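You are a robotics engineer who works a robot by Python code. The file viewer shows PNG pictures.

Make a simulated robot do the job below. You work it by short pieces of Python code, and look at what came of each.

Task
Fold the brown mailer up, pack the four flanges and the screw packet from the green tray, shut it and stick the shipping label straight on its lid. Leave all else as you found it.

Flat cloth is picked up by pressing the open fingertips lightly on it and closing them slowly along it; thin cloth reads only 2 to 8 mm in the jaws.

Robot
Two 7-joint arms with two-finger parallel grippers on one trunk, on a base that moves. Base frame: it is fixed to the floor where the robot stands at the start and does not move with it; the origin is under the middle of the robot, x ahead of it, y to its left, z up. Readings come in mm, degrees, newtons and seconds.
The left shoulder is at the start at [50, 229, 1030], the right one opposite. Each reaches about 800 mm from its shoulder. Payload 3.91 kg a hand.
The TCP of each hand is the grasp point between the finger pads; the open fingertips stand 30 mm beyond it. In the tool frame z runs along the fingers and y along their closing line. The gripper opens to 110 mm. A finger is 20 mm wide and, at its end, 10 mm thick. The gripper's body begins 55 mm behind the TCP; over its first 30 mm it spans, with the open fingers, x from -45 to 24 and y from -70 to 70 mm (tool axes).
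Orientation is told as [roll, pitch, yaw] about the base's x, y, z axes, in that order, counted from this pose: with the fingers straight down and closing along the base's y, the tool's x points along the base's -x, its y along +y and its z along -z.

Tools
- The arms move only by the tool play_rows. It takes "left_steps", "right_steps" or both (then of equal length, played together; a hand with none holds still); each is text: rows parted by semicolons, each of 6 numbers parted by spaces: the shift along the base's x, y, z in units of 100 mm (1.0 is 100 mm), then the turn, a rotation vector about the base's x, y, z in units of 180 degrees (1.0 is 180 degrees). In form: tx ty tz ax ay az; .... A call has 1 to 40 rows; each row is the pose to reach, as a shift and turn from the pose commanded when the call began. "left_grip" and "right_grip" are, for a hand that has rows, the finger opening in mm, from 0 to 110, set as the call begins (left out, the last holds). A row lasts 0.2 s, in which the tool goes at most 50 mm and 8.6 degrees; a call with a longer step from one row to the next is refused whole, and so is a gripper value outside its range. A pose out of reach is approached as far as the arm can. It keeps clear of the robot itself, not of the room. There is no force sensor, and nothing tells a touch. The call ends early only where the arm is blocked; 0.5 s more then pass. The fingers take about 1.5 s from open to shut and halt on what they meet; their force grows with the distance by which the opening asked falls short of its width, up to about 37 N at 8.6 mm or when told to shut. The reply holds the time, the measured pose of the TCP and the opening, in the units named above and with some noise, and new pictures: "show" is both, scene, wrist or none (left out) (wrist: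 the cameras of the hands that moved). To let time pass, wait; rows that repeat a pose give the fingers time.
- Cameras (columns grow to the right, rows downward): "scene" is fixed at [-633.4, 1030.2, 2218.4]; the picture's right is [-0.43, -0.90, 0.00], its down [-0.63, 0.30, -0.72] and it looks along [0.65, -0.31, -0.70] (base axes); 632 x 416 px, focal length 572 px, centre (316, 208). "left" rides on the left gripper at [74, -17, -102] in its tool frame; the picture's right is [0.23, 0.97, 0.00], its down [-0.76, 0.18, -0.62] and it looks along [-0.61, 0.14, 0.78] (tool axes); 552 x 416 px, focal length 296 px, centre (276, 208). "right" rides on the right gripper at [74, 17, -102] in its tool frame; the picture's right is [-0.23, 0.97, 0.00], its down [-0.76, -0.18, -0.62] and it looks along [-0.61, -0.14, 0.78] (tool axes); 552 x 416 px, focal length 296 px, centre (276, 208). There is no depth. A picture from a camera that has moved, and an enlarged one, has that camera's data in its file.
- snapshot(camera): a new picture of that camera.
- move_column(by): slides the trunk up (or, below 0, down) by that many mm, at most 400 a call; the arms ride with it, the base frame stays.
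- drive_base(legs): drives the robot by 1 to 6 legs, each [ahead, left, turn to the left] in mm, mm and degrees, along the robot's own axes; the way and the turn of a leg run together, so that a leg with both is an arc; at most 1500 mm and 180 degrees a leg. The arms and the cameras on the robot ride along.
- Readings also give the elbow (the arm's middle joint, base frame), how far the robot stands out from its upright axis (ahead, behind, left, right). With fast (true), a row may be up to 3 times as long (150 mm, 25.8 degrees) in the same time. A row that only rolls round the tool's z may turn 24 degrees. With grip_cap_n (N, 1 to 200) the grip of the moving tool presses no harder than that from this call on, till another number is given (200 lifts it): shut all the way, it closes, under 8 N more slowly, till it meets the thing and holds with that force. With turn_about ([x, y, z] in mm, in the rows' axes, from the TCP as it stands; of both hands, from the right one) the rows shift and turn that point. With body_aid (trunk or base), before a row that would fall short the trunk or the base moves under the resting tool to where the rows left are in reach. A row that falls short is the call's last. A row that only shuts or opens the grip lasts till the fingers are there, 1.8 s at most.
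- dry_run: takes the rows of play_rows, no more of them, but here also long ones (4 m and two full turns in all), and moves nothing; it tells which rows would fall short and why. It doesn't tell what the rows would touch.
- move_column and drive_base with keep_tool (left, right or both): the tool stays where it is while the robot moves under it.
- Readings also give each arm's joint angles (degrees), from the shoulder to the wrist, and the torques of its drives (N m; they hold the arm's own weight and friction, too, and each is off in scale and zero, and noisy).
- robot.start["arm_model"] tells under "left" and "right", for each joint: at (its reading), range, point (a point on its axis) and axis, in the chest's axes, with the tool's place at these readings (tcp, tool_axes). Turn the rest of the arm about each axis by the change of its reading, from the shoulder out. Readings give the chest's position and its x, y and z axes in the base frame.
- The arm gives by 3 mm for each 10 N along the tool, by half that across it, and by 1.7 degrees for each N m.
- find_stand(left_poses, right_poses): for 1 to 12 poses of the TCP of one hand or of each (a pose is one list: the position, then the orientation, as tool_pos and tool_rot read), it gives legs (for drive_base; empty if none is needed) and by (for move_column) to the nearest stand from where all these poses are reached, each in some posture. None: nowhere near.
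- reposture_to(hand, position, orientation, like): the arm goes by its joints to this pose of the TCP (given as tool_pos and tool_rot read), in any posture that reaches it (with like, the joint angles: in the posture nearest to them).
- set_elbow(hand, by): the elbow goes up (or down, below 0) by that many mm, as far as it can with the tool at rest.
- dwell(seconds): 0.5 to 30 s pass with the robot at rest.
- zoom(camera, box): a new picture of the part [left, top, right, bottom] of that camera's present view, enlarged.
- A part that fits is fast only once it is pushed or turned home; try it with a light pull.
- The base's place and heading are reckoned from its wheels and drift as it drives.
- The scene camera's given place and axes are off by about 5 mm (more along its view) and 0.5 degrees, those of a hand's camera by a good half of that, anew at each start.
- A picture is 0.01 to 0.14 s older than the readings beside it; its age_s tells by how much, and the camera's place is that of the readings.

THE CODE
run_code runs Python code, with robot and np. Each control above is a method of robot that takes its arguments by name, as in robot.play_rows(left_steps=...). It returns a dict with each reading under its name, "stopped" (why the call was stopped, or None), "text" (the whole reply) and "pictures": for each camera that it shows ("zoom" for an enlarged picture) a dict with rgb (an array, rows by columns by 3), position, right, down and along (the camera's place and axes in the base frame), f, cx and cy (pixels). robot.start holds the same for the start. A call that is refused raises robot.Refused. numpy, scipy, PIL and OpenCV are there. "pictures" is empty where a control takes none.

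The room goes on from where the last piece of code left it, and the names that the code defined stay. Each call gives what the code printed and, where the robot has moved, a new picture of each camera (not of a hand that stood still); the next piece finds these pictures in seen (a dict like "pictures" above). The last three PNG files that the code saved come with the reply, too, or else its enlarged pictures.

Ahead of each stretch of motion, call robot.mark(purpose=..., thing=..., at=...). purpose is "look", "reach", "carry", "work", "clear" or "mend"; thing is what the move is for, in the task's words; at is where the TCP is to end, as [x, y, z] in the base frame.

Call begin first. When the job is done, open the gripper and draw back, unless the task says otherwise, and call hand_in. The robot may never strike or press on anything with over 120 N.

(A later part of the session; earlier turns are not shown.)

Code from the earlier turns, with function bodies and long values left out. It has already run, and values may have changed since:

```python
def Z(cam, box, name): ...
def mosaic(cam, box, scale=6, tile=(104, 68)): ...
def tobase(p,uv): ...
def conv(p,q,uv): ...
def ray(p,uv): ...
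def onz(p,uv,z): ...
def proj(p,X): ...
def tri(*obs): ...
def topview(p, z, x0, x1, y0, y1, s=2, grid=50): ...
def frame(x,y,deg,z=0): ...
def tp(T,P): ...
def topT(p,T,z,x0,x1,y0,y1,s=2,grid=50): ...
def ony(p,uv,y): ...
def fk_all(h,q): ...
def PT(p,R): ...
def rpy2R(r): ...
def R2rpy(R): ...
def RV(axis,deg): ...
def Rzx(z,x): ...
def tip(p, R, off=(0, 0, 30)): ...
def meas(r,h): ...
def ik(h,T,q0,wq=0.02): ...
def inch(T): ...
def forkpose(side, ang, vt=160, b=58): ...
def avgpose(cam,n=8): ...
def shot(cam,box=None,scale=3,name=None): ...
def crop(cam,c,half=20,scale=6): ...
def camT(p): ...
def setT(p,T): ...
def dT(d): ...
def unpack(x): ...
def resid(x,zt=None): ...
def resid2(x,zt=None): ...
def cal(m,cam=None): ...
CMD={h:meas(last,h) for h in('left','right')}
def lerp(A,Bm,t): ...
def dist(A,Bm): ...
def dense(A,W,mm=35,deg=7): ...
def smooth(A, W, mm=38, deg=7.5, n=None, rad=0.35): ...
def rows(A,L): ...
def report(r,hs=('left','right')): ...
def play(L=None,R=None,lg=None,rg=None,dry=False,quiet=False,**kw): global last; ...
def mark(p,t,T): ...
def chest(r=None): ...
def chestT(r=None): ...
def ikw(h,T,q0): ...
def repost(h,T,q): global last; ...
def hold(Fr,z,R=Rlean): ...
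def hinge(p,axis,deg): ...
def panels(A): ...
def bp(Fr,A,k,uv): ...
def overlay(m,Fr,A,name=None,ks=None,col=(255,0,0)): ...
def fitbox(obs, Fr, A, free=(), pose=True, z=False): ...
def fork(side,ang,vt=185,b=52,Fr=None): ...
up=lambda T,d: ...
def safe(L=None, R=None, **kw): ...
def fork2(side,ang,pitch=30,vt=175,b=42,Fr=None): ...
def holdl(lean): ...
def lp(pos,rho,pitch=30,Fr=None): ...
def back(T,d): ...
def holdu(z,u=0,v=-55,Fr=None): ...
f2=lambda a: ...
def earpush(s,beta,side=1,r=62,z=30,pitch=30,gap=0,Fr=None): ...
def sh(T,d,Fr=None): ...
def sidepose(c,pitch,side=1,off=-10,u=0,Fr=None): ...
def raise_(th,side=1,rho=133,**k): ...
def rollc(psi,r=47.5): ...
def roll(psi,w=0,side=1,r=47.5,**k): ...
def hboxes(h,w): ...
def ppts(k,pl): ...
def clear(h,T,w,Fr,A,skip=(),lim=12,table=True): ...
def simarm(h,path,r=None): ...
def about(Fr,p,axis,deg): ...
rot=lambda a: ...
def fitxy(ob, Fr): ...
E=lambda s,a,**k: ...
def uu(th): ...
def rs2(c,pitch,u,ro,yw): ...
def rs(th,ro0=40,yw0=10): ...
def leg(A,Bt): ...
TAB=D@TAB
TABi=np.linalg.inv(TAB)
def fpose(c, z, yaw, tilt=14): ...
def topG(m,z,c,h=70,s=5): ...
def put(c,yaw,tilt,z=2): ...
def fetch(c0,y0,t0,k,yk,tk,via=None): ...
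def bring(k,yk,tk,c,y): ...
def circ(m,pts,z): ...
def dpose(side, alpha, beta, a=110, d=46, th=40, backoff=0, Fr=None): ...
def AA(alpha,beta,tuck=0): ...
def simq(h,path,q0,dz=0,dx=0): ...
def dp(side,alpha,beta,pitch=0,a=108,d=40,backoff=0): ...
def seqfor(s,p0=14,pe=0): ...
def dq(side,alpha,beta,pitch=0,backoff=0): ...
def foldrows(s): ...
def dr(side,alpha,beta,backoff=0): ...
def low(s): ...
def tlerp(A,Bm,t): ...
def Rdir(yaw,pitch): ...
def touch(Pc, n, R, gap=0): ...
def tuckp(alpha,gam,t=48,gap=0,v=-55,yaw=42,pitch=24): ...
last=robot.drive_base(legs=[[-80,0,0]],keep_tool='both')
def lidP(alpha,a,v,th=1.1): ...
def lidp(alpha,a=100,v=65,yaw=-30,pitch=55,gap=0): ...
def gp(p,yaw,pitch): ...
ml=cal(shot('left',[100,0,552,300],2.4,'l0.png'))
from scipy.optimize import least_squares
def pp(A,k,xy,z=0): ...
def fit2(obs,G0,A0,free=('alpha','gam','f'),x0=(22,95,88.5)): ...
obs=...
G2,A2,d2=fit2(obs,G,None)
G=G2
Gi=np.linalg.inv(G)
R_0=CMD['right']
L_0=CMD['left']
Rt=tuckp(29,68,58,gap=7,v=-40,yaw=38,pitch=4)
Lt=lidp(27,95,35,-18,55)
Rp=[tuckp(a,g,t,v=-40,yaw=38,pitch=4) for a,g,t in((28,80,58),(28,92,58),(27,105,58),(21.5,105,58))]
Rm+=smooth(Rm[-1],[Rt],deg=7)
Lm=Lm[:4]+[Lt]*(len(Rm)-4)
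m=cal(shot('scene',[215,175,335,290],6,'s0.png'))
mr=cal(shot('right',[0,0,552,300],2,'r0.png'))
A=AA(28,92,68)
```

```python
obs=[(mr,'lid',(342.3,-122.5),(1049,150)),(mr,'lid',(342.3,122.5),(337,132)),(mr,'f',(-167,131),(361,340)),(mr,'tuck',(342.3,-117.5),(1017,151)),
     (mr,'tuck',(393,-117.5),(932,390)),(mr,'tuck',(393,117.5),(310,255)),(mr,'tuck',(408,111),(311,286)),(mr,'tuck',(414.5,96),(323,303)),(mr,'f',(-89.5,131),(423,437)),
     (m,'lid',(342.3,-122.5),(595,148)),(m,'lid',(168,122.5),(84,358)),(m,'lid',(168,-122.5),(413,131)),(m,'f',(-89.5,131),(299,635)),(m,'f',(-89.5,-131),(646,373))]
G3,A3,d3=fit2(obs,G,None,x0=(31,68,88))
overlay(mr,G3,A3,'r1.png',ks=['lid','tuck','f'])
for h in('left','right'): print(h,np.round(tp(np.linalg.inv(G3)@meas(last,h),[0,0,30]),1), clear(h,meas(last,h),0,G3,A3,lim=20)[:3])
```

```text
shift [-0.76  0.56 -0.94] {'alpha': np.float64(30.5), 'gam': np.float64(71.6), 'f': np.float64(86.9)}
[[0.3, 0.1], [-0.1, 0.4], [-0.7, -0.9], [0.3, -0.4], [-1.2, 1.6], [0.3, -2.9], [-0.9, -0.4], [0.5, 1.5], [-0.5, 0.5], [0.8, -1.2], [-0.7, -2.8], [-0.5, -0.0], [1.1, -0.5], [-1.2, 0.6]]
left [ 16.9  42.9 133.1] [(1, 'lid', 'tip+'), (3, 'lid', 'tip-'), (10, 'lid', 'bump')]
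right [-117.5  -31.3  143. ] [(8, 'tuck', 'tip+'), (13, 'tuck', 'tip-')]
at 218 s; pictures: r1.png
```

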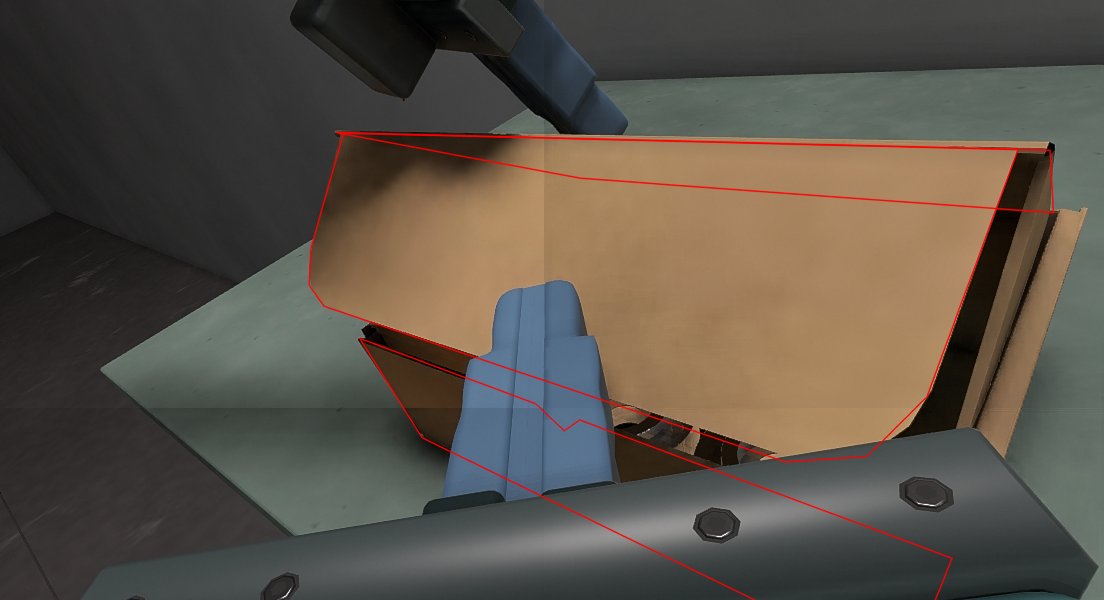

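```python
G=G3; Gi=np.linalg.inv(G)
for h in('left','right'): CMD[h]=meas(last,h)
st=((30.5,72),(30,82),(28.5,92),(27,100),(26,103.5))
Rp=[tuckp(a,g,55,gap=-1.5,v=-36,yaw=38,pitch=4) for a,g in st]
Lp=[lidp(a,95,37,-18,55,gap=-2) for a,g in st]
Lp[0]=lerp(CMD['left'],Lp[1],0.3)
for (a,g),T,T2 in zip(st,Lp,Rp):
    A=AA(a,92,g);A['f']=88
    print(a,g,np.round(tp(Gi@T,[0,0,30])),np.round(tp(Gi@T2,[0,0,30])),clear('left',T,0,G,A,lim=12)[:3],clear('right',T2,0,G,A,lim=12)[:3])
mark('work','tuck flap of the mailer',Rp[-1])
r=safe(L=Lp,R=Rp)
m=cal(shot('scene',[215,175,335,290],6,'s0.png'))
mr=cal(shot('right',[0,0,552,300],2,'r0.png'))
A=AA(26,92,103);A['f']=88
overlay(mr,G,A,'r1.png',ks=['lid','tuck','f']); overlay(m,G,A,'s1.png',ks=['lid','tuck','f','sL'])
```

```text
30.5 72 [ 17.  43. 133.] [-108.  -28.  139.] [(1, 'lid', 'tip+'), (3, 'lid', 'tip-'), (9, 'lid', 'bump')] [(2, 'tuck', 'tip+'), (4, 'tuck', 'tip-')]
30 82 [ 18.  43. 132.] [-101.  -28.  131.] [(2, 'lid', 'tip+'), (3, 'lid', 'tip-'), (10, 'lid', 'bump')] [(2, 'tuck', 'tip+'), (5, 'tuck', 'tip-')]
28.5 92 [ 17.  42. 130.] [-94. -28. 122.] [(2, 'lid', 'tip+'), (3, 'lid', 'tip-'), (11, 'lid', 'bump')] [(1, 'tuck', 'tip+'), (6, 'tuck', 'tip-')]
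27 100 [ 15.  42. 128.] [-88. -28. 114.] [(2, 'lid', 'tip+'), (3, 'lid', 'tip-')] [(1, 'tuck', 'tip+'), (6, 'tuck', 'tip-')]
26 103.5 [ 15.  42. 126.] [-85. -28. 109.] [(2, 'lid', 'tip+'), (3, 'lid', 'tip-')] [(1, 'tuck', 'tip+'), (6, 'tuck', 'tip-')]
left pos [576.3 653.2 932.4] err [ 0.54 -1.2  -0.62] ang 0.2 w 0.0 q [ 100   32  -94   97   71  -67 -128] elb [ 235  842 1085]
right pos [507.4 529.2 894.2] err [-1.21 -0.13  0.68] ang 0.5 w 0.0 q [ 65  42 -91 126 -24 -46 -88] elb [471  76 937]
t 219.0 stopped None chest [68.8, 375.4, 1039.8]
at 219 s; pictures: scene, right, left, r0.png, r1.png, s1.png
```

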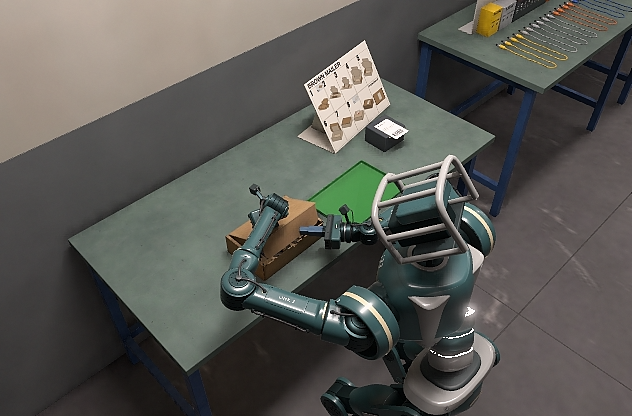

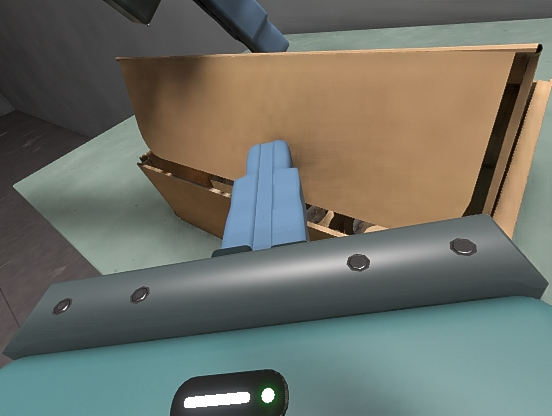

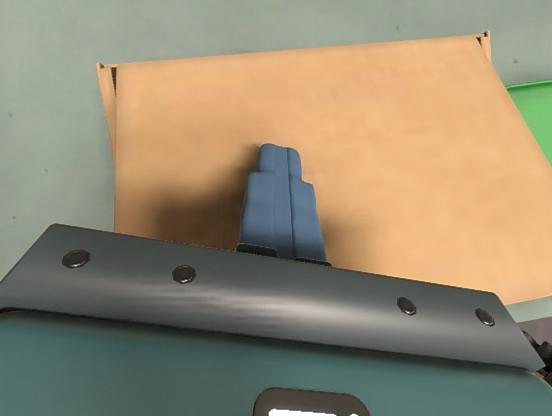

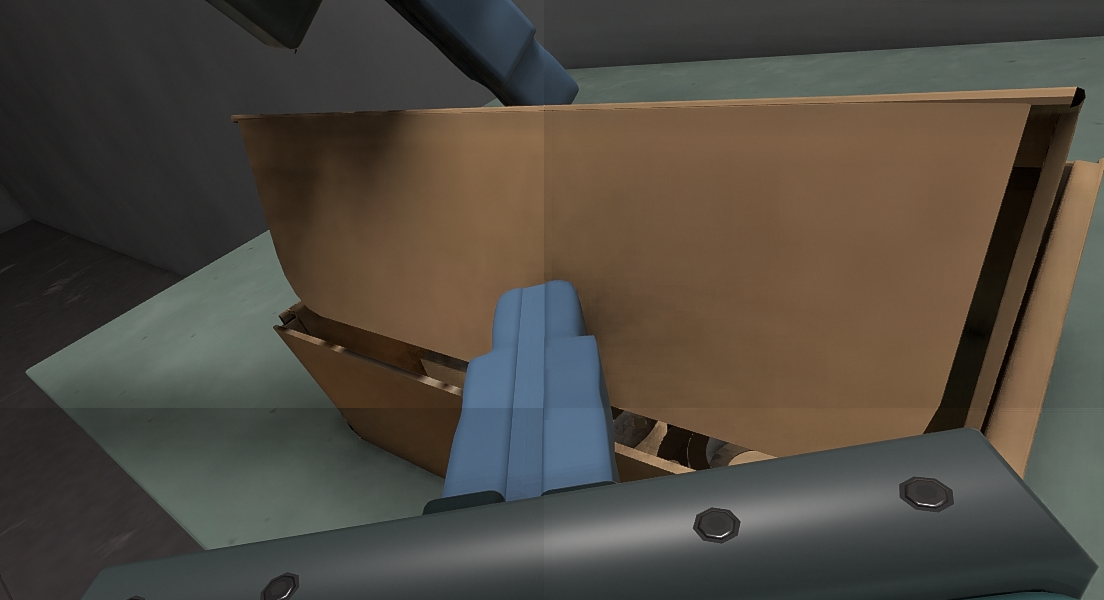

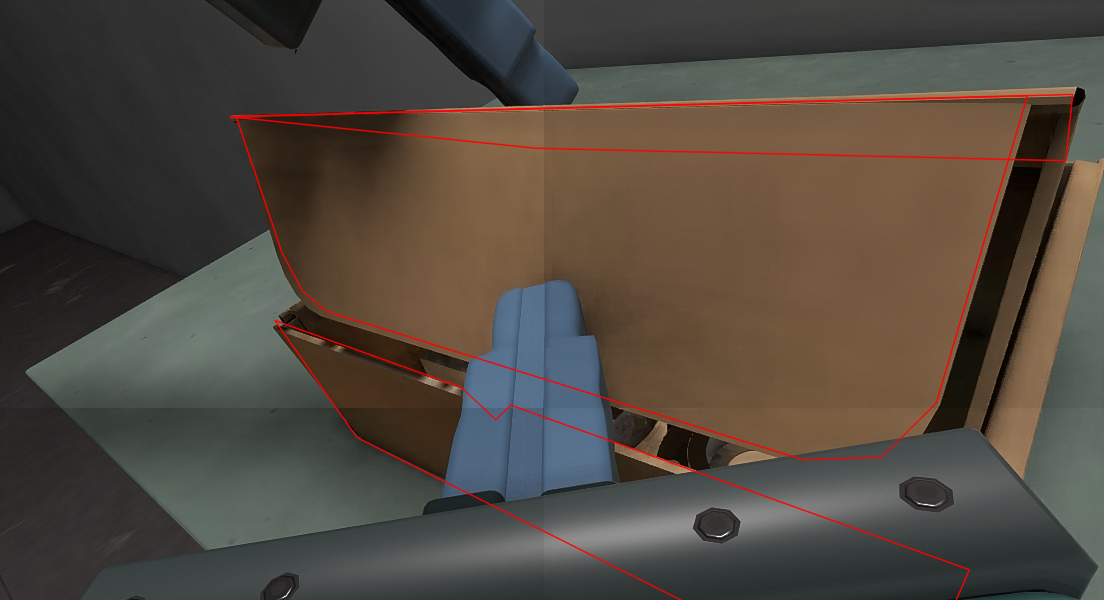

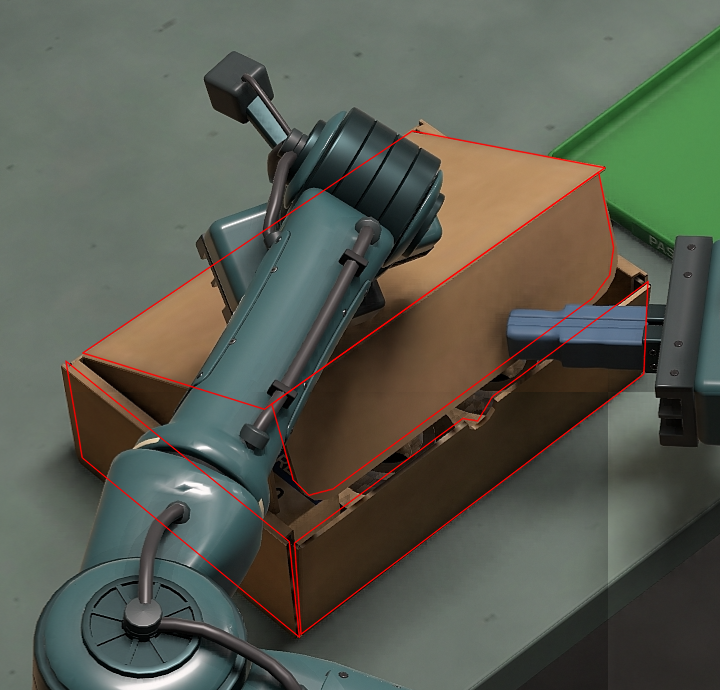

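```python
st=((24,103.5,55),(21.8,103.5,53))
Rp=[tuckp(a,g,t,gap=-1.5,v=-36,yaw=38,pitch=4) for a,g,t in st]
Rp+=[sh(back(Rp[-1],6),[0,0,0]),sh(back(Rp[-1],30),[0,0,4])]
Lp=[lidp(a,95,37,-18,55,gap=-2) for a in (24,21.8,20.5,19.3)]
for T2 in Rp:
    A=AA(21.8,92,102);A['f']=86.5
    print(np.round(tp(Gi@T2,[0,0,30])),clear('right',T2,0,G,A,lim=12)[:4])
mark('work','tuck flap of the mailer',Rp[1])
r=safe(L=Lp,R=Rp)
m=cal(shot('scene',[215,175,335,290],6,'s0.png'))
mr=cal(shot('right',[0,0,552,300],2,'r0.png'))
```

```text
[-86. -28. 102.] [(1, 'tuck', 'tip+'), (5, 'tuck', 'tip-')]
[-86. -28.  96.] [(0, 'tuck', 'tip+'), (5, 'tuck', 'tip-'), (9, 'f', 'tip-'), (10, 'f', 'tip+')]
[-91. -32.  97.] [(3, 'tuck', 'tip+'), (9, 'f', 'tip-'), (9, 'tuck', 'tip-'), (10, 'f', 'tip+')]
[-110.  -46.  102.] []
left pos [573.9 651.3 925.1] err [ 2.12 -0.41  2.25] ang 0.5 w 0.0 q [  99   33  -95   98   70  -66 -127] elb [ 235  844 1082]
right pos [493.1 503.3 887.2] err [ 1.17 -0.02  0.5 ] ang 0.2 w 0.0 q [ 62  46 -92 130 -27 -47 -88] elb [459  50 933]
t 220.2 stopped None chest [68.9, 375.4, 1039.8]
at 220 s; pictures: scene, right, left, s0.png, r0.png
```

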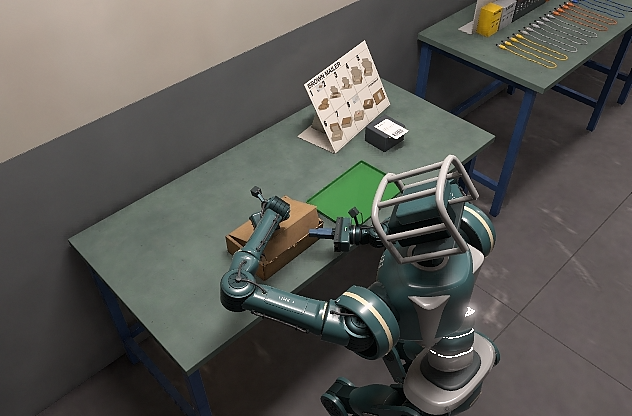

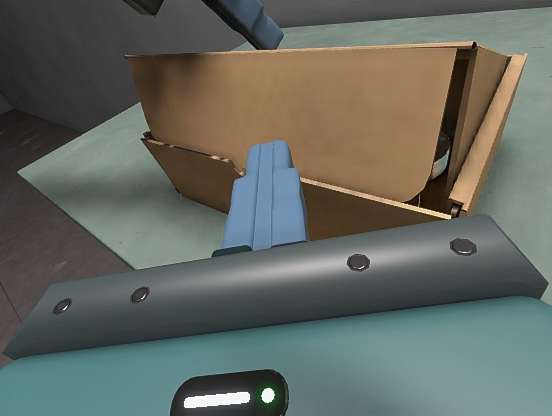

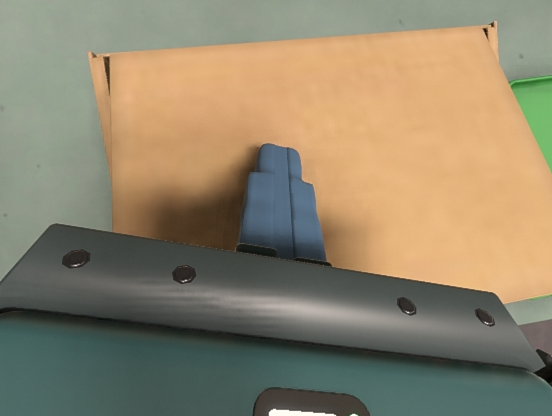

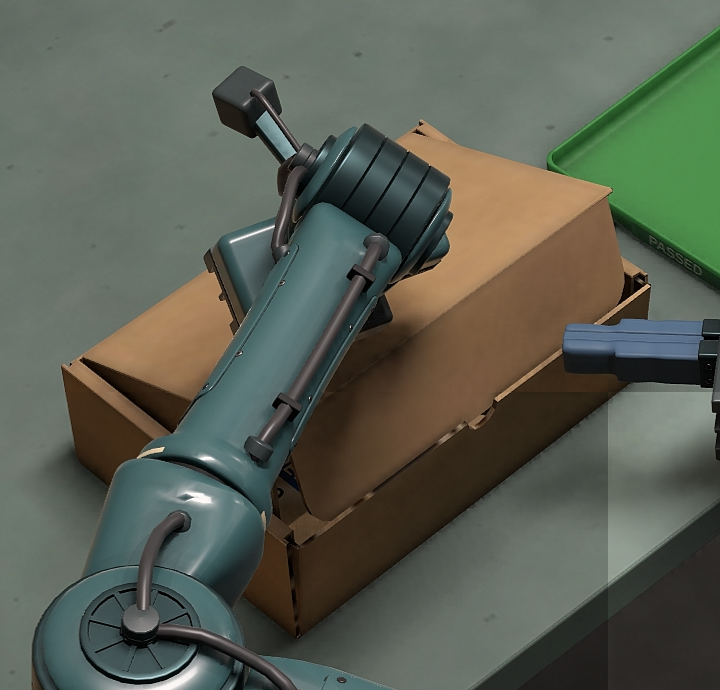

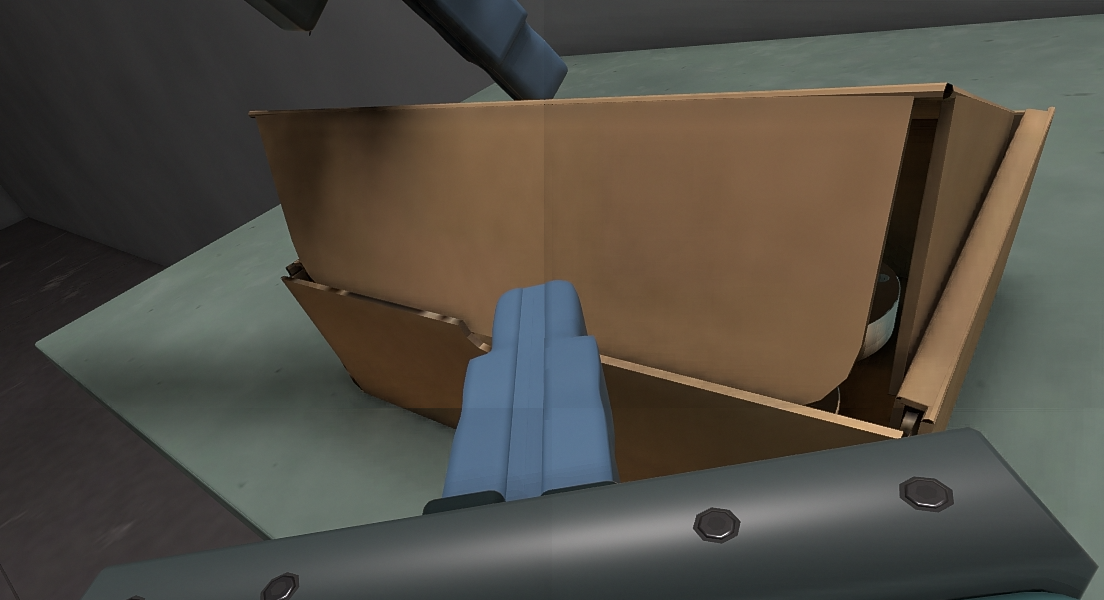

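```python
Lp=[lidp(a,95,37,-18,55,gap=-2) for a in (15,11,7)]
mark('work','lid of the mailer',Lp[-1])
r=safe(L=Lp)
m=cal(shot('scene',[215,175,335,290],6,'s0.png'))
mr=cal(shot('right',[0,0,552,300],2,'r0.png'))
print(last['left_joint torques'])
```

```text
left pos [568.2 645.  905.2] err [ 0.69 -1.18  2.2 ] ang 0.5 w 0.0 q [  97   33  -96  100   67  -65 -124] elb [ 234  842 1072]
right pos [493.  503.5 887.5] err [1.07 0.18 0.8 ] ang 0.3 w 0.0 q [ 62  46 -92 130 -27 -47 -88] elb [459  50 933]
t 221.1 stopped None chest [68.9, 375.4, 1039.7]
[17.11, -0.21, 6.69, 0.41, 0.14, 0.1, -0.05]
at 221 s; pictures: scene, left, s0.png, r0.png
```

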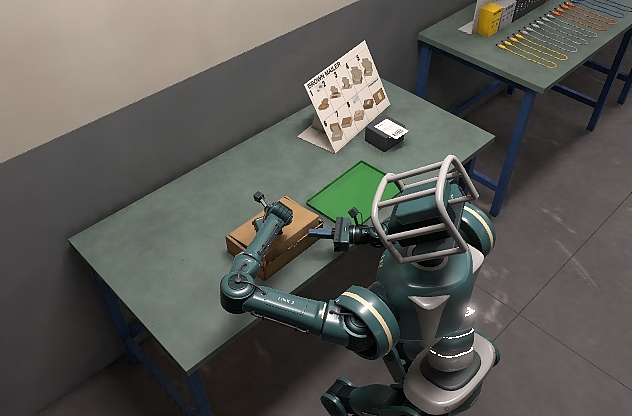

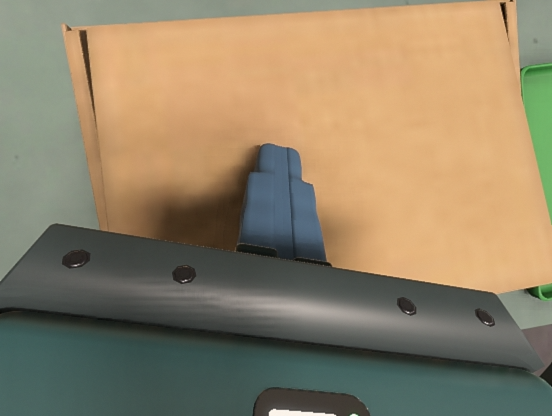

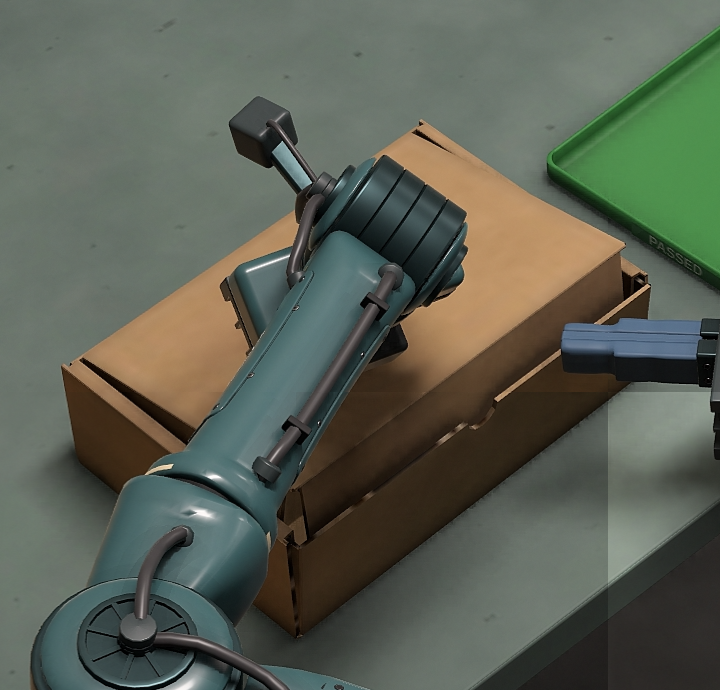

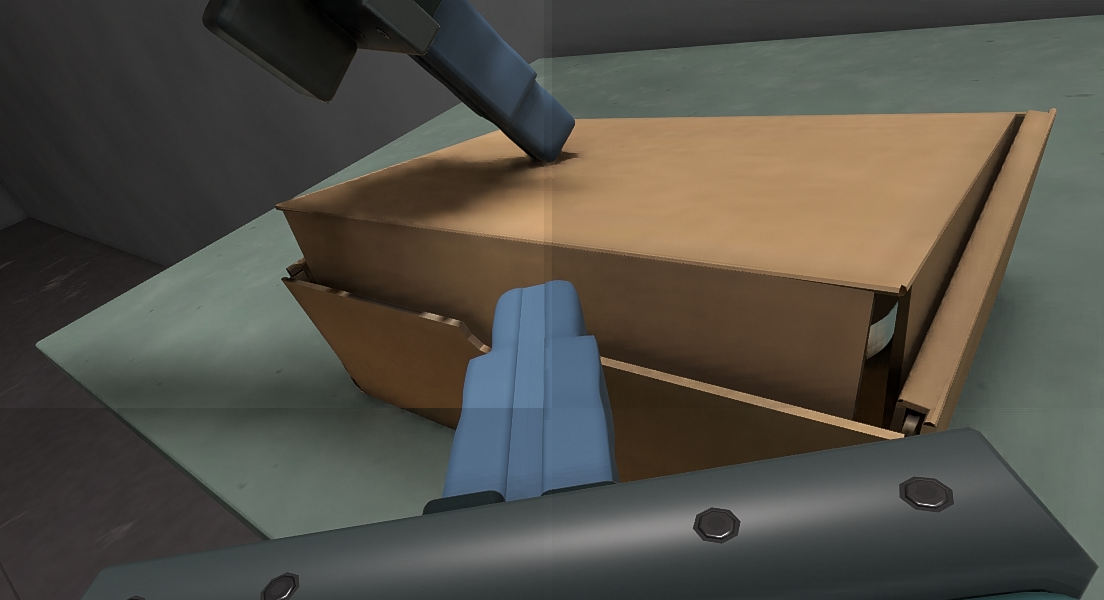

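```python
Lp=[lidp(a,95,37,-18,55,gap=-2) for a in (3,-0.5,-3.5)]
mark('work','lid of the mailer',Lp[-1])
r=safe(L=Lp)
m=cal(shot('scene',[215,175,335,290],6,'s0.png'))
mr=cal(shot('right',[0,0,552,300],2,'r0.png'))
A=AA(0,90,90);A['f']=86
overlay(mr,G,A,'r1.png',ks=['lid','f'])
print(last['left_joint torques'])
```

```text
left pos [567.  642.4 888.8] err [-0.15  1.02  3.28] ang 0.5 w 0.0 q [  96   33  -96  100   64  -64 -122] elb [ 238  842 1066]
right pos [492.8 503.5 887.7] err [0.87 0.18 1.  ] ang 0.3 w 0.0 q [ 62  46 -92 130 -27 -47 -88] elb [459  50 933]
t 221.9 stopped None chest [68.6, 375.4, 1039.8]
[15.51, -1.34, 6.35, 1.19, 0.44, 0.35, -0.06]
at 222 s; pictures: scene, left, s0.png, r0.png, r1.png
```

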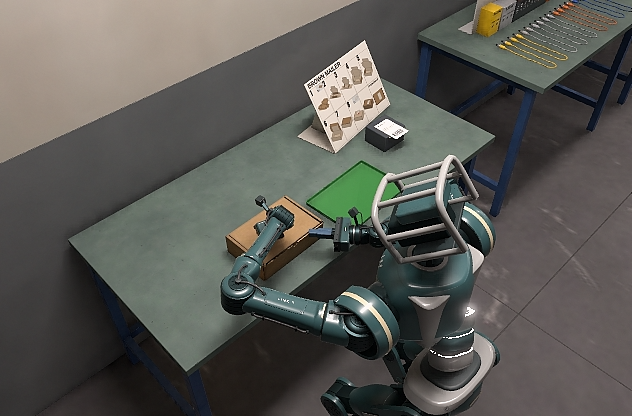

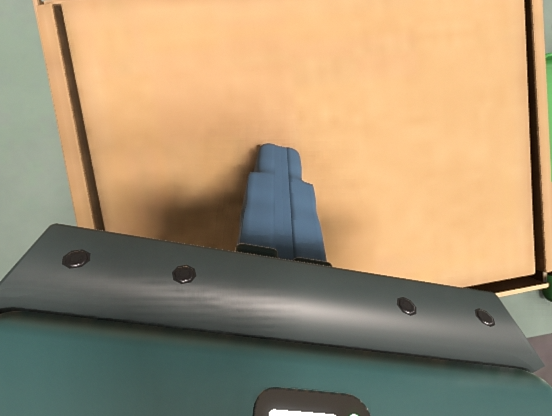

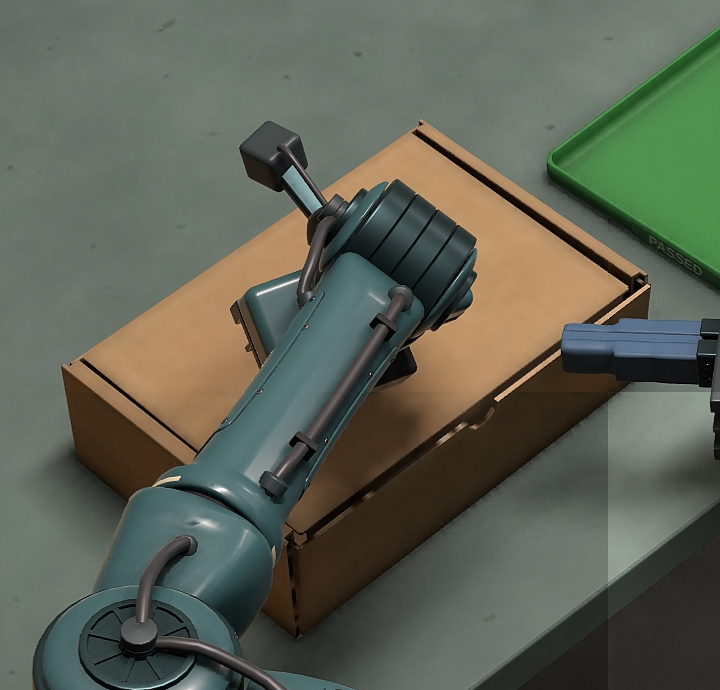

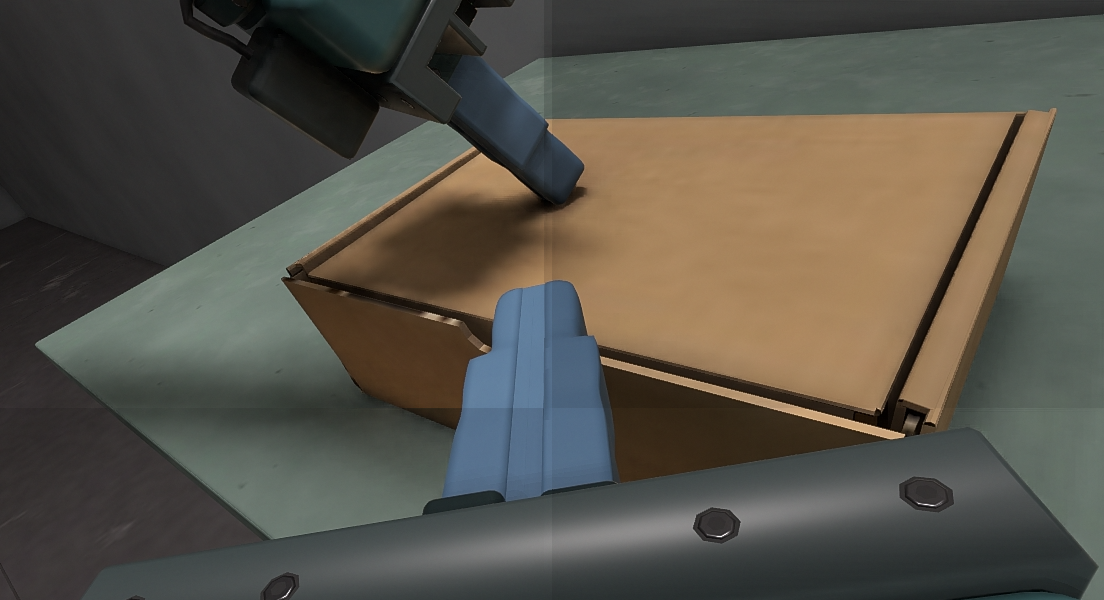

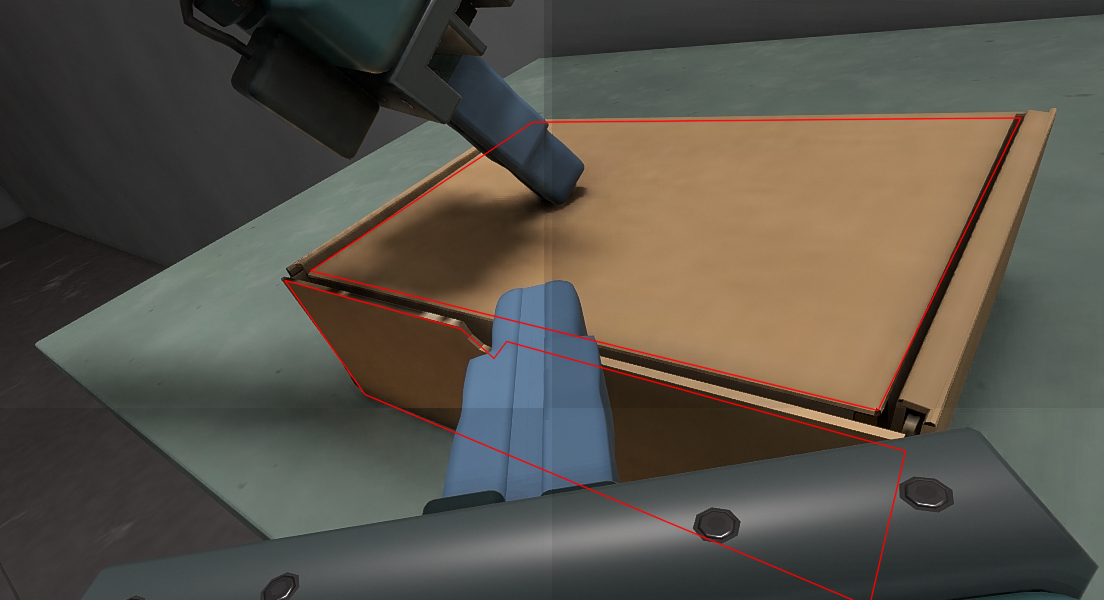

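```python
md=cal(shot('scene',[355,108,420,162],6,'d0.png'))
from PIL import Image
import cv2
im=cv2.resize(md['rgb'],None,fx=3,fy=3,interpolation=cv2.INTER_CUBIC); Image.fromarray(im).save('d1.png')
mc=cal(shot('scene',[295,35,395,160],6,'c0.png'))
print(md['rgb'].shape, md['position'], md['f'])
print(np.round(TABi@G,2)); print(np.round(TAB,2))
```

```text
(324, 390, 3) [-638.23 1032.09 2221.48] 3429.0
[[   1.     -0.02    0.    180.64]
 [   0.02    1.      0.   -494.23]
 [   0.      0.      1.      2.33]
 [   0.      0.      0.      1.  ]]
[[   0.94   -0.33    0.    261.31]
 [   0.33    0.94    0.   1018.19]
 [   0.      0.      1.    779.87]
 [   0.      0.      0.      1.  ]]
at 222 s; pictures: d0.png, d1.png, c0.png
```

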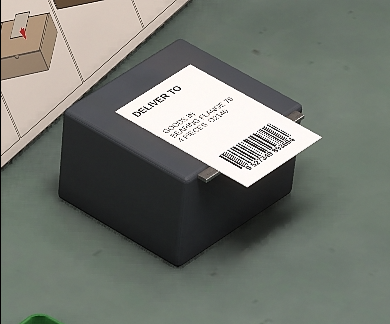

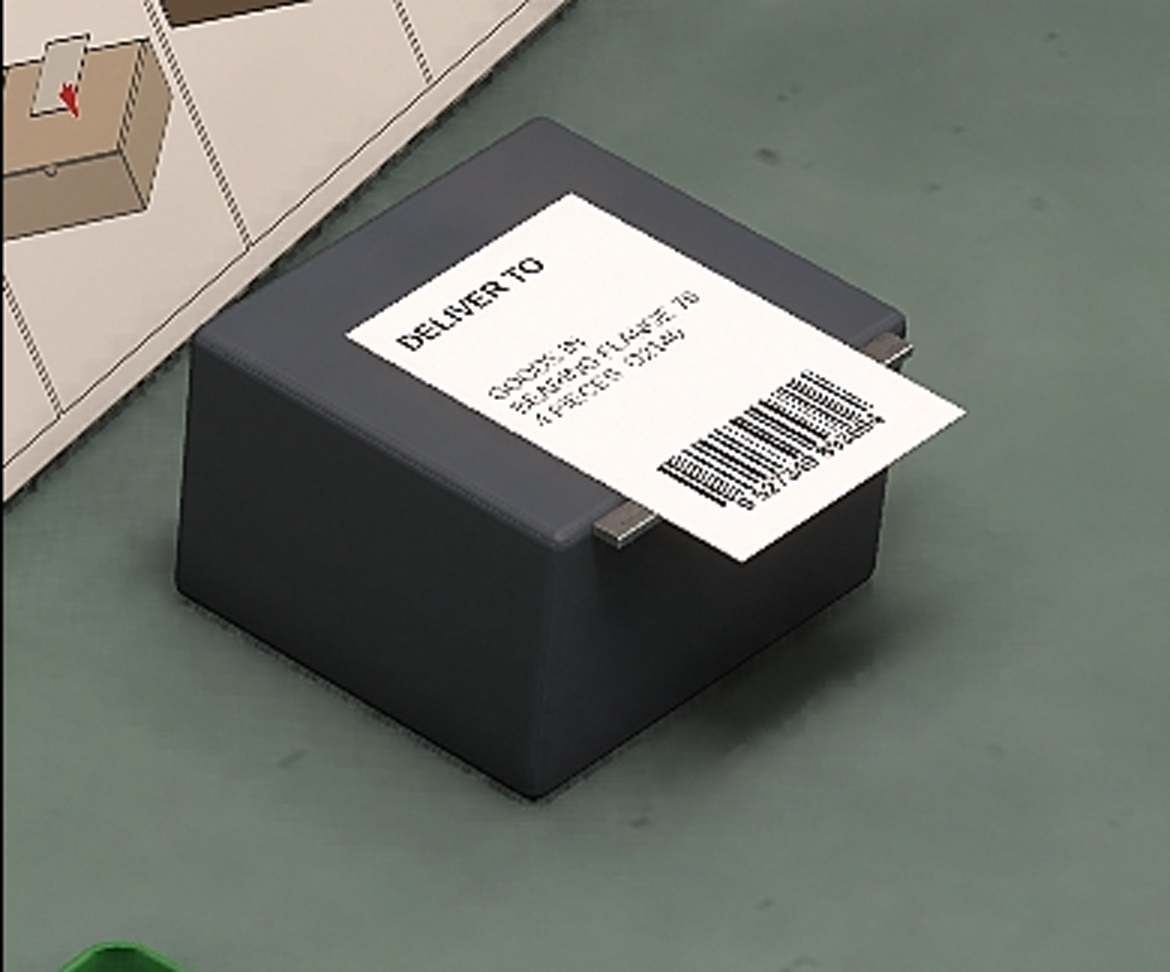

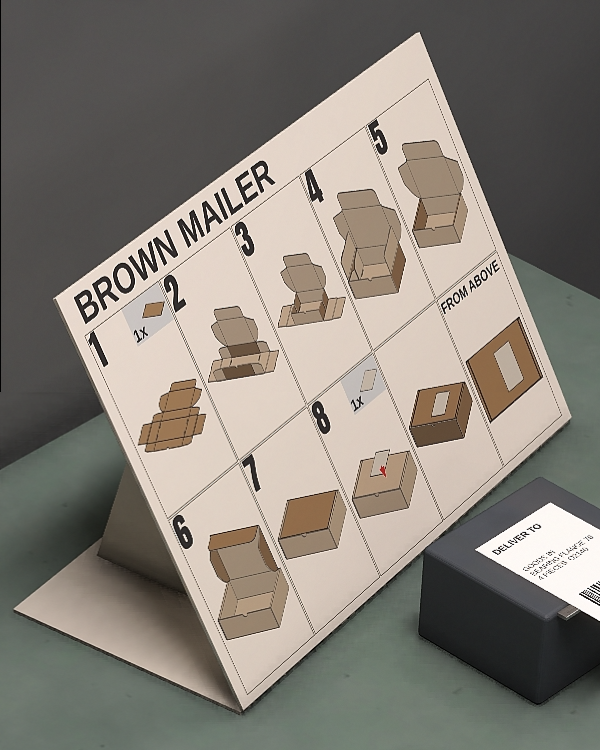

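```python
def px3(p): return (np.array(p,float)+0.5)/3-0.5
bot=[(174,592),(535,803),(876,578)]; top=[(193,339),(554,548),(909,321),(540,114)]
def resd(x):
    F=TAB@frame(x[0],x[1],x[2],0); L,W,H=x[3:6]
    C=[(L,W/2),(0,W/2),(0,-W/2),(L,-W/2)]
    out=[]
    for c,p in zip(C[:3],bot): out+=list(np.ravel(proj(md,tp(F,[c[0],c[1],0])))[:2]-px3(p))
    for c,p in zip(C,top): out+=list(np.ravel(proj(md,tp(F,[c[0],c[1],H])))[:2]-px3(p))
    return np.array(out)
s=least_squares(resd,[250,-1200,0,120,120,80]); print(np.round(s.x,1),np.round(resd(s.x),1))
DSP=TAB@frame(s.x[0],s.x[1],s.x[2],0); Hd=s.x[5]
lab=[(345,334),(572,192),(967,411),(745,562)]
for dz in(0,2):
    Pl=np.array([onz(md,px3(p),TAB[2,3]+Hd+dz) for p in lab])
    print(np.round(tp(TABi,Pl),1).tolist()); print(np.round(tp(np.linalg.inv(DSP),Pl),1).tolist())
print([round(float(np.linalg.norm(Pl[i]-Pl[(i+1)%4])),1) for i in range(4)])
print(np.round(tp(np.linalg.inv(DSP),np.array([onz(md,px3(p),TAB[2,3]+Hd-1) for p in [(595,527),(619,541),(913,348),(892,335)]])),1))
print('robot',np.round(TABi@frame(*last['robot x, y, heading']),2))
ms=cal(shot('scene',[300,140,420,245],5,'t0.png'))
```

```text
[  248.6 -1188.4    -0.1   107.8   118.6    71.4] [-0.2 -0.1 -0.9  0.8 -0.2 -0.8 -0.6 -1.   1.5  0.  -0.2 -0.4  0.6  1.5]
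[[333.0, -1154.1, 71.4], [332.8, -1231.0, 71.4], [218.0, -1230.7, 71.4], [217.2, -1154.1, 71.4]]
[[84.4, 34.4, 71.4], [84.3, -42.4, 71.4], [-30.5, -42.3, 71.4], [-31.5, 34.3, 71.4]]
[[331.2, -1152.0, 73.4], [331.1, -1228.7, 73.4], [216.4, -1228.4, 73.4], [215.6, -1151.9, 73.4]]
[[82.6, 36.6, 73.4], [82.6, -40.2, 73.4], [-32.1, -40.0, 73.4], [-33.0, 36.5, 73.4]]
[76.7, 114.6, 76.5, 115.6]
[[  0.2  47.1  70.4]
 [ -6.7  47.1  70.4]
 [ -6.5 -52.9  70.4]
 [ -0.2 -53.3  70.4]]
robot [[   1.     -0.02    0.   -392.73]
 [   0.02    1.      0.   -544.29]
 [   0.      0.      1.   -779.87]
 [   0.      0.      0.      1.  ]]
at 222 s; pictures: t0.png
```

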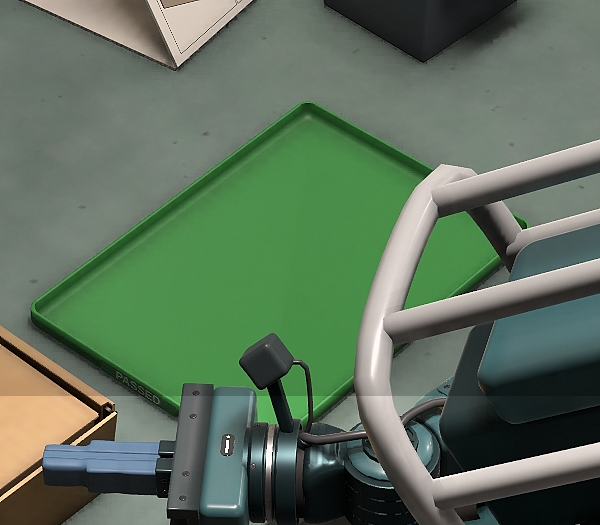

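```python
def Rflat(yaw,pitch):
    return Rdir(yaw,pitch)@RV([0,0,-np.pi/2]) if False else Rdir(yaw,pitch)@np.array([[0,1,0],[-1,0,0],[0,0,1.]])
print(np.round(Rflat(0,10),2))
def tipT(F,p,R):
    T=np.eye(4); T[:3,:3]=R; T[:3,3]=np.array(p,float)-R@np.array([0,0,30.]); return F@T
LBL=np.array([215,-1189.5,74.5])
Tg=tipT(TAB,LBL+[18,0,0],Rflat(0,11))
Tpre=back(Tg,75)
W=[tipT(TAB,[50,-640,135],Rdir(25,8)@np.array([[np.cos(.3),np.sin(.3),0],[-np.sin(.3),np.cos(.3),0],[0,0,1]])),tipT(TAB,[115,-1090,120],Rflat(0,13)),Tpre]
R1=smooth(CMD['right'],W,mm=45)
print(len(R1))
for T,x in zip(R1+[Tg],simq('right',R1+[Tg],np.array(last['right_joint angles']))): print(np.round(tp(TABi@T,[0,0,30])),x[0],x[1],np.round(tp(TABi@G,x[2])),clear('right',T,30,G,AA(0,90,90),lim=30)[:2])
print(play(R=R1+[back(Tg,35),Tg],dry=True))
```

```text
[[ 0.    0.17  0.98]
 [ 1.    0.    0.  ]
 [ 0.    0.98 -0.17]]
17
[  69. -559.  110.] [ 63.  49. -93. 133. -26. -50. -91.] 0.0 [-139. -989.  160.] [(22, 'f', 'tip+'), (25, 'lid', 'tip+')]
[  61. -591.  119.] [ 66.  54. -94. 139. -22. -55. -98.] 0.0 [ -152. -1006.   176.] []
[  54. -623.  130.] [  63.   58.  -90.  142.  -20.  -58. -106.] 8.5 [ -171. -1021.   176.] []
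[  53. -662.  134.] [  54.   64.  -79.  142.  -18.  -53. -115.] 21.4 [ -207. -1040.   173.] []
[  59. -705.  132.] [  48.   74.  -71.  142.  -14.  -45. -121.] 19.6 [ -249. -1062.   194.] []
[  66. -748.  130.] [  45.   83.  -67.  142.  -13.  -40. -124.] 12.0 [ -285. -1076.   224.] []
[  72. -792.  128.] [  45.   91.  -67.  142.  -14.  -36. -126.] 0.0 [ -316. -1082.   255.] []
[  78. -835.  126.] [  45.   97.  -67.  138.  -17.  -30. -126.] 0.0 [ -338. -1081.   278.] []
[  85. -879.  125.] [  45.  101.  -68.  134.  -22.  -25. -126.] 0.0 [ -355. -1080.   293.] []
[  91. -922.  124.] [  47.  104.  -70.  129.  -28.  -21. -125.] 0.0 [ -366. -1078.   302.] []
[  97. -966.  122.] [  50.  105.  -73.  123.  -35.  -17. -124.] 0.0 [ -374. -1077.   303.] []
[  104. -1009.   121.] [  54.  105.  -78.  117.  -45.  -13. -121.] 0.0 [ -379. -1077.   299.] []
[  110. -1053.   121.] [  61.  104.  -84.  110.  -59.  -10. -114.] 0.0 [ -381. -1078.   289.] []
[  118. -1096.   118.] [ 61. 103. -85. 102. -85. -10. -93.] 0.0 [ -373. -1079.   284.] []
[  134. -1133.   106.] [  52.   98.  -77.   91. -112.  -15.  -65.] 0.0 [ -349. -1082.   279.] []
[  151. -1171.    95.] [  49.   93.  -75.   78. -131.  -19.  -46.] 0.0 [ -325. -1082.   261.] []
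[  159. -1190.    89.] [  50.   89.  -75.   71. -139.  -22.  -38.] 0.0 [ -311. -1081.   249.] []
[  233. -1190.    74.] [  63.   74.  -84.   52. -155.  -23.  -24.] 0.0 [ -237. -1062.   215.] []
right hand would fall short: row 4, 5, 6, 7 (row 4: joint 4 at its end (1 is at the shoulder); short by 36.0 mm and 6.0 degrees; another posture of the arm reaches the last pose; with body_aid the robot looks for a place from which the rows are in reach)
{'stopped': None, 'text': 'right hand would fall short: row 4, 5, 6, 7 (row 4: joint 4 at its end (1 is at the shoulder); short by 36.0 mm and 6.0 degrees; another posture of the arm reaches the last pose; with body_aid the robot looks for a place from which the rows are in reach)', 'right hand would fall short': 'row 4, 5, 6, 7 (row 4: joint 4 at its end (1 is at the shoulder); short by 36.0 mm and 6.0 degrees; another posture of the arm reaches the last pose; with body_aid the robot looks for a place from which the rows are in reach)', 'pictures': {}}
at 222 s; pictures: scene
```

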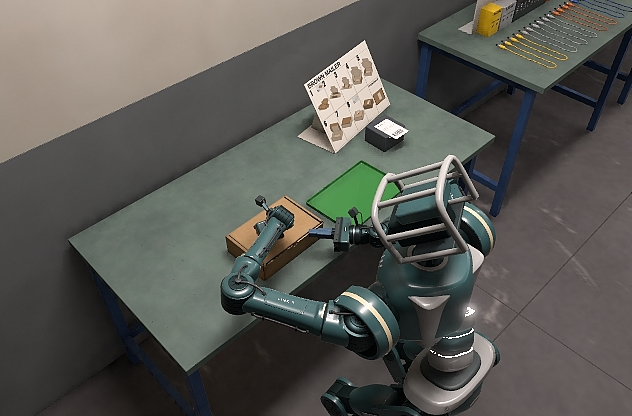

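```python
def Rroll(yaw,pitch,roll):
    c,s=np.cos(np.radians(roll)),np.sin(np.radians(roll)); return Rdir(yaw,pitch)@np.array([[c,s,0],[-s,c,0],[0,0,1.]])
W=[tipT(TAB,[85,-650,140],Rroll(22,13,20)),tipT(TAB,[140,-780,150],Rroll(8,22,42)),tipT(TAB,[150,-1060,125],Rroll(0,22,82)),Tpre]
R1=smooth(CMD['right'],W,mm=45)
print(len(R1))
for T,x in zip(R1+[Tg],simq('right',R1+[Tg],np.array(last['right_joint angles']))): print(np.round(tp(TABi@T,[0,0,30])),x[0],x[1],np.round(tp(TABi@G,x[2])),clear('right',T,30,G,AA(0,90,90),lim=30)[:2])
Lw=tipT(G,[-10,85,165],Rdir(-33,55))
L1=smooth(CMD['left'],[up(CMD['left'],25),Lw],mm=25)
print([(x[0],x[1]) for x in simq('left',L1,np.array(last['left_joint angles']))])
L1f=L1+[Lw]*(len(R1)-len(L1))
print(play(L=L1f,R=R1,dry=True)['text'])
```

```text
17
[  74. -558.  110.] [ 64.  49. -93. 133. -24. -49. -92.] 0.0 [-136. -987.  163.] [(21, 'f', 'tip+'), (22, 'lid', 'tip+')]
[  78. -588.  119.] [ 69.  53. -94. 136. -17. -54. -99.] 0.0 [ -143. -1002.   185.] []
[  82. -619.  130.] [  73.   56.  -95.  139.  -10.  -58. -105.] 0.0 [ -151. -1014.   204.] []
[  87. -651.  139.] [  78.   60.  -95.  141.   -4.  -61. -112.] 0.0 [ -164. -1026.   221.] []
[ 102. -690.  143.] [  82.   65.  -96.  140.    4.  -58. -120.] 0.0 [ -186. -1042.   238.] []
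[ 119. -730.  146.] [  87.   70.  -96.  137.   12.  -56. -130.] 0.0 [ -205. -1052.   250.] []
[ 136. -771.  149.] [  90.   73.  -97.  134.   18.  -54. -140.] 0.0 [ -221. -1060.   257.] []
[ 141. -816.  147.] [  91.   79.  -98.  132.   21.  -48. -151.] 0.0 [ -253. -1071.   259.] []
[ 143. -861.  143.] [  92.   85.  -99.  129.   24.  -41. -161.] 0.0 [ -285. -1078.   258.] []
[ 144. -906.  138.] [ 136.   89. -145.  125.   25.  -35. -170.] 3.6 [ -307. -1081.   261.] []
[ 146. -951.  134.] [ 133.   90. -145.  119.   16.  -30. -170.] 25.6 [ -311. -1081.   256.] []
[ 148. -996.  131.] [  17.  101.  -33.  114.   17.  -17. -170.] 0.1 [ -330. -1078.   313.] []
[  149. -1040.   127.] [  17.  103.  -37.  107.   11.  -10. -170.] 0.0 [ -333. -1077.   318.] []
[  152. -1084.   118.] [  31.   99.  -51.   99.    3.   -3. -170.] 0.0 [ -338. -1080.   295.] []
[  155. -1126.   106.] [  96.   96. -112.   90.   -8.    4. -170.] 0.2 [ -342. -1083.   251.] []
[  158. -1168.    95.] [ 134.   99. -145.   82.  -16.   12. -170.] 15.8 [ -345. -1081.   224.] []
[  159. -1190.    89.] [ 135.  100. -145.   79.  -18.   14. -170.] 31.0 [ -349. -1080.   218.] []
[  233. -1190.    74.] [  31.   66.  -25.   52.  -35.   25. -170.] 0.1 [ -247. -1049.   154.] []
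[(array([  96.,   32.,  -96.,  100.,   66.,  -65., -124.]), np.float64(0.0)), (array([  98.,   34.,  -95.,  100.,   69.,  -66., -127.]), np.float64(0.0)), (array([  99.,   37.,  -93.,  101.,   73.,  -65., -134.]), np.float64(0.0)), (array([ 100.,   40.,  -92.,  101.,   78.,  -65., -142.]), np.float64(0.0)), (array([ 101.,   43.,  -90.,  101.,   82.,  -65., -149.]), np.float64(0.0)), (array([ 101.,   44.,  -89.,  101.,   85.,  -65., -153.]), np.float64(0.0))]
right hand would fall short: row 11, 12, 13, 14, 15, 16, 17 (row 11: joint 7 at its end (1 is at the shoulder); short by 46.0 mm and 6.0 degrees; another posture of the arm reaches the last pose; with body_aid the robot looks for a place from which the rows are in reach)
right hand would fall short: row 11, 12, 13, 14, 15, 16, 17 (row 11: joint 7 at its end (1 is at the shoulder); short by 46.0 mm and 6.0 degrees; another posture of the arm reaches the last pose; with body_aid the robot looks for a place from which the rows are in reach)
at 222 s; pictures: scene
```

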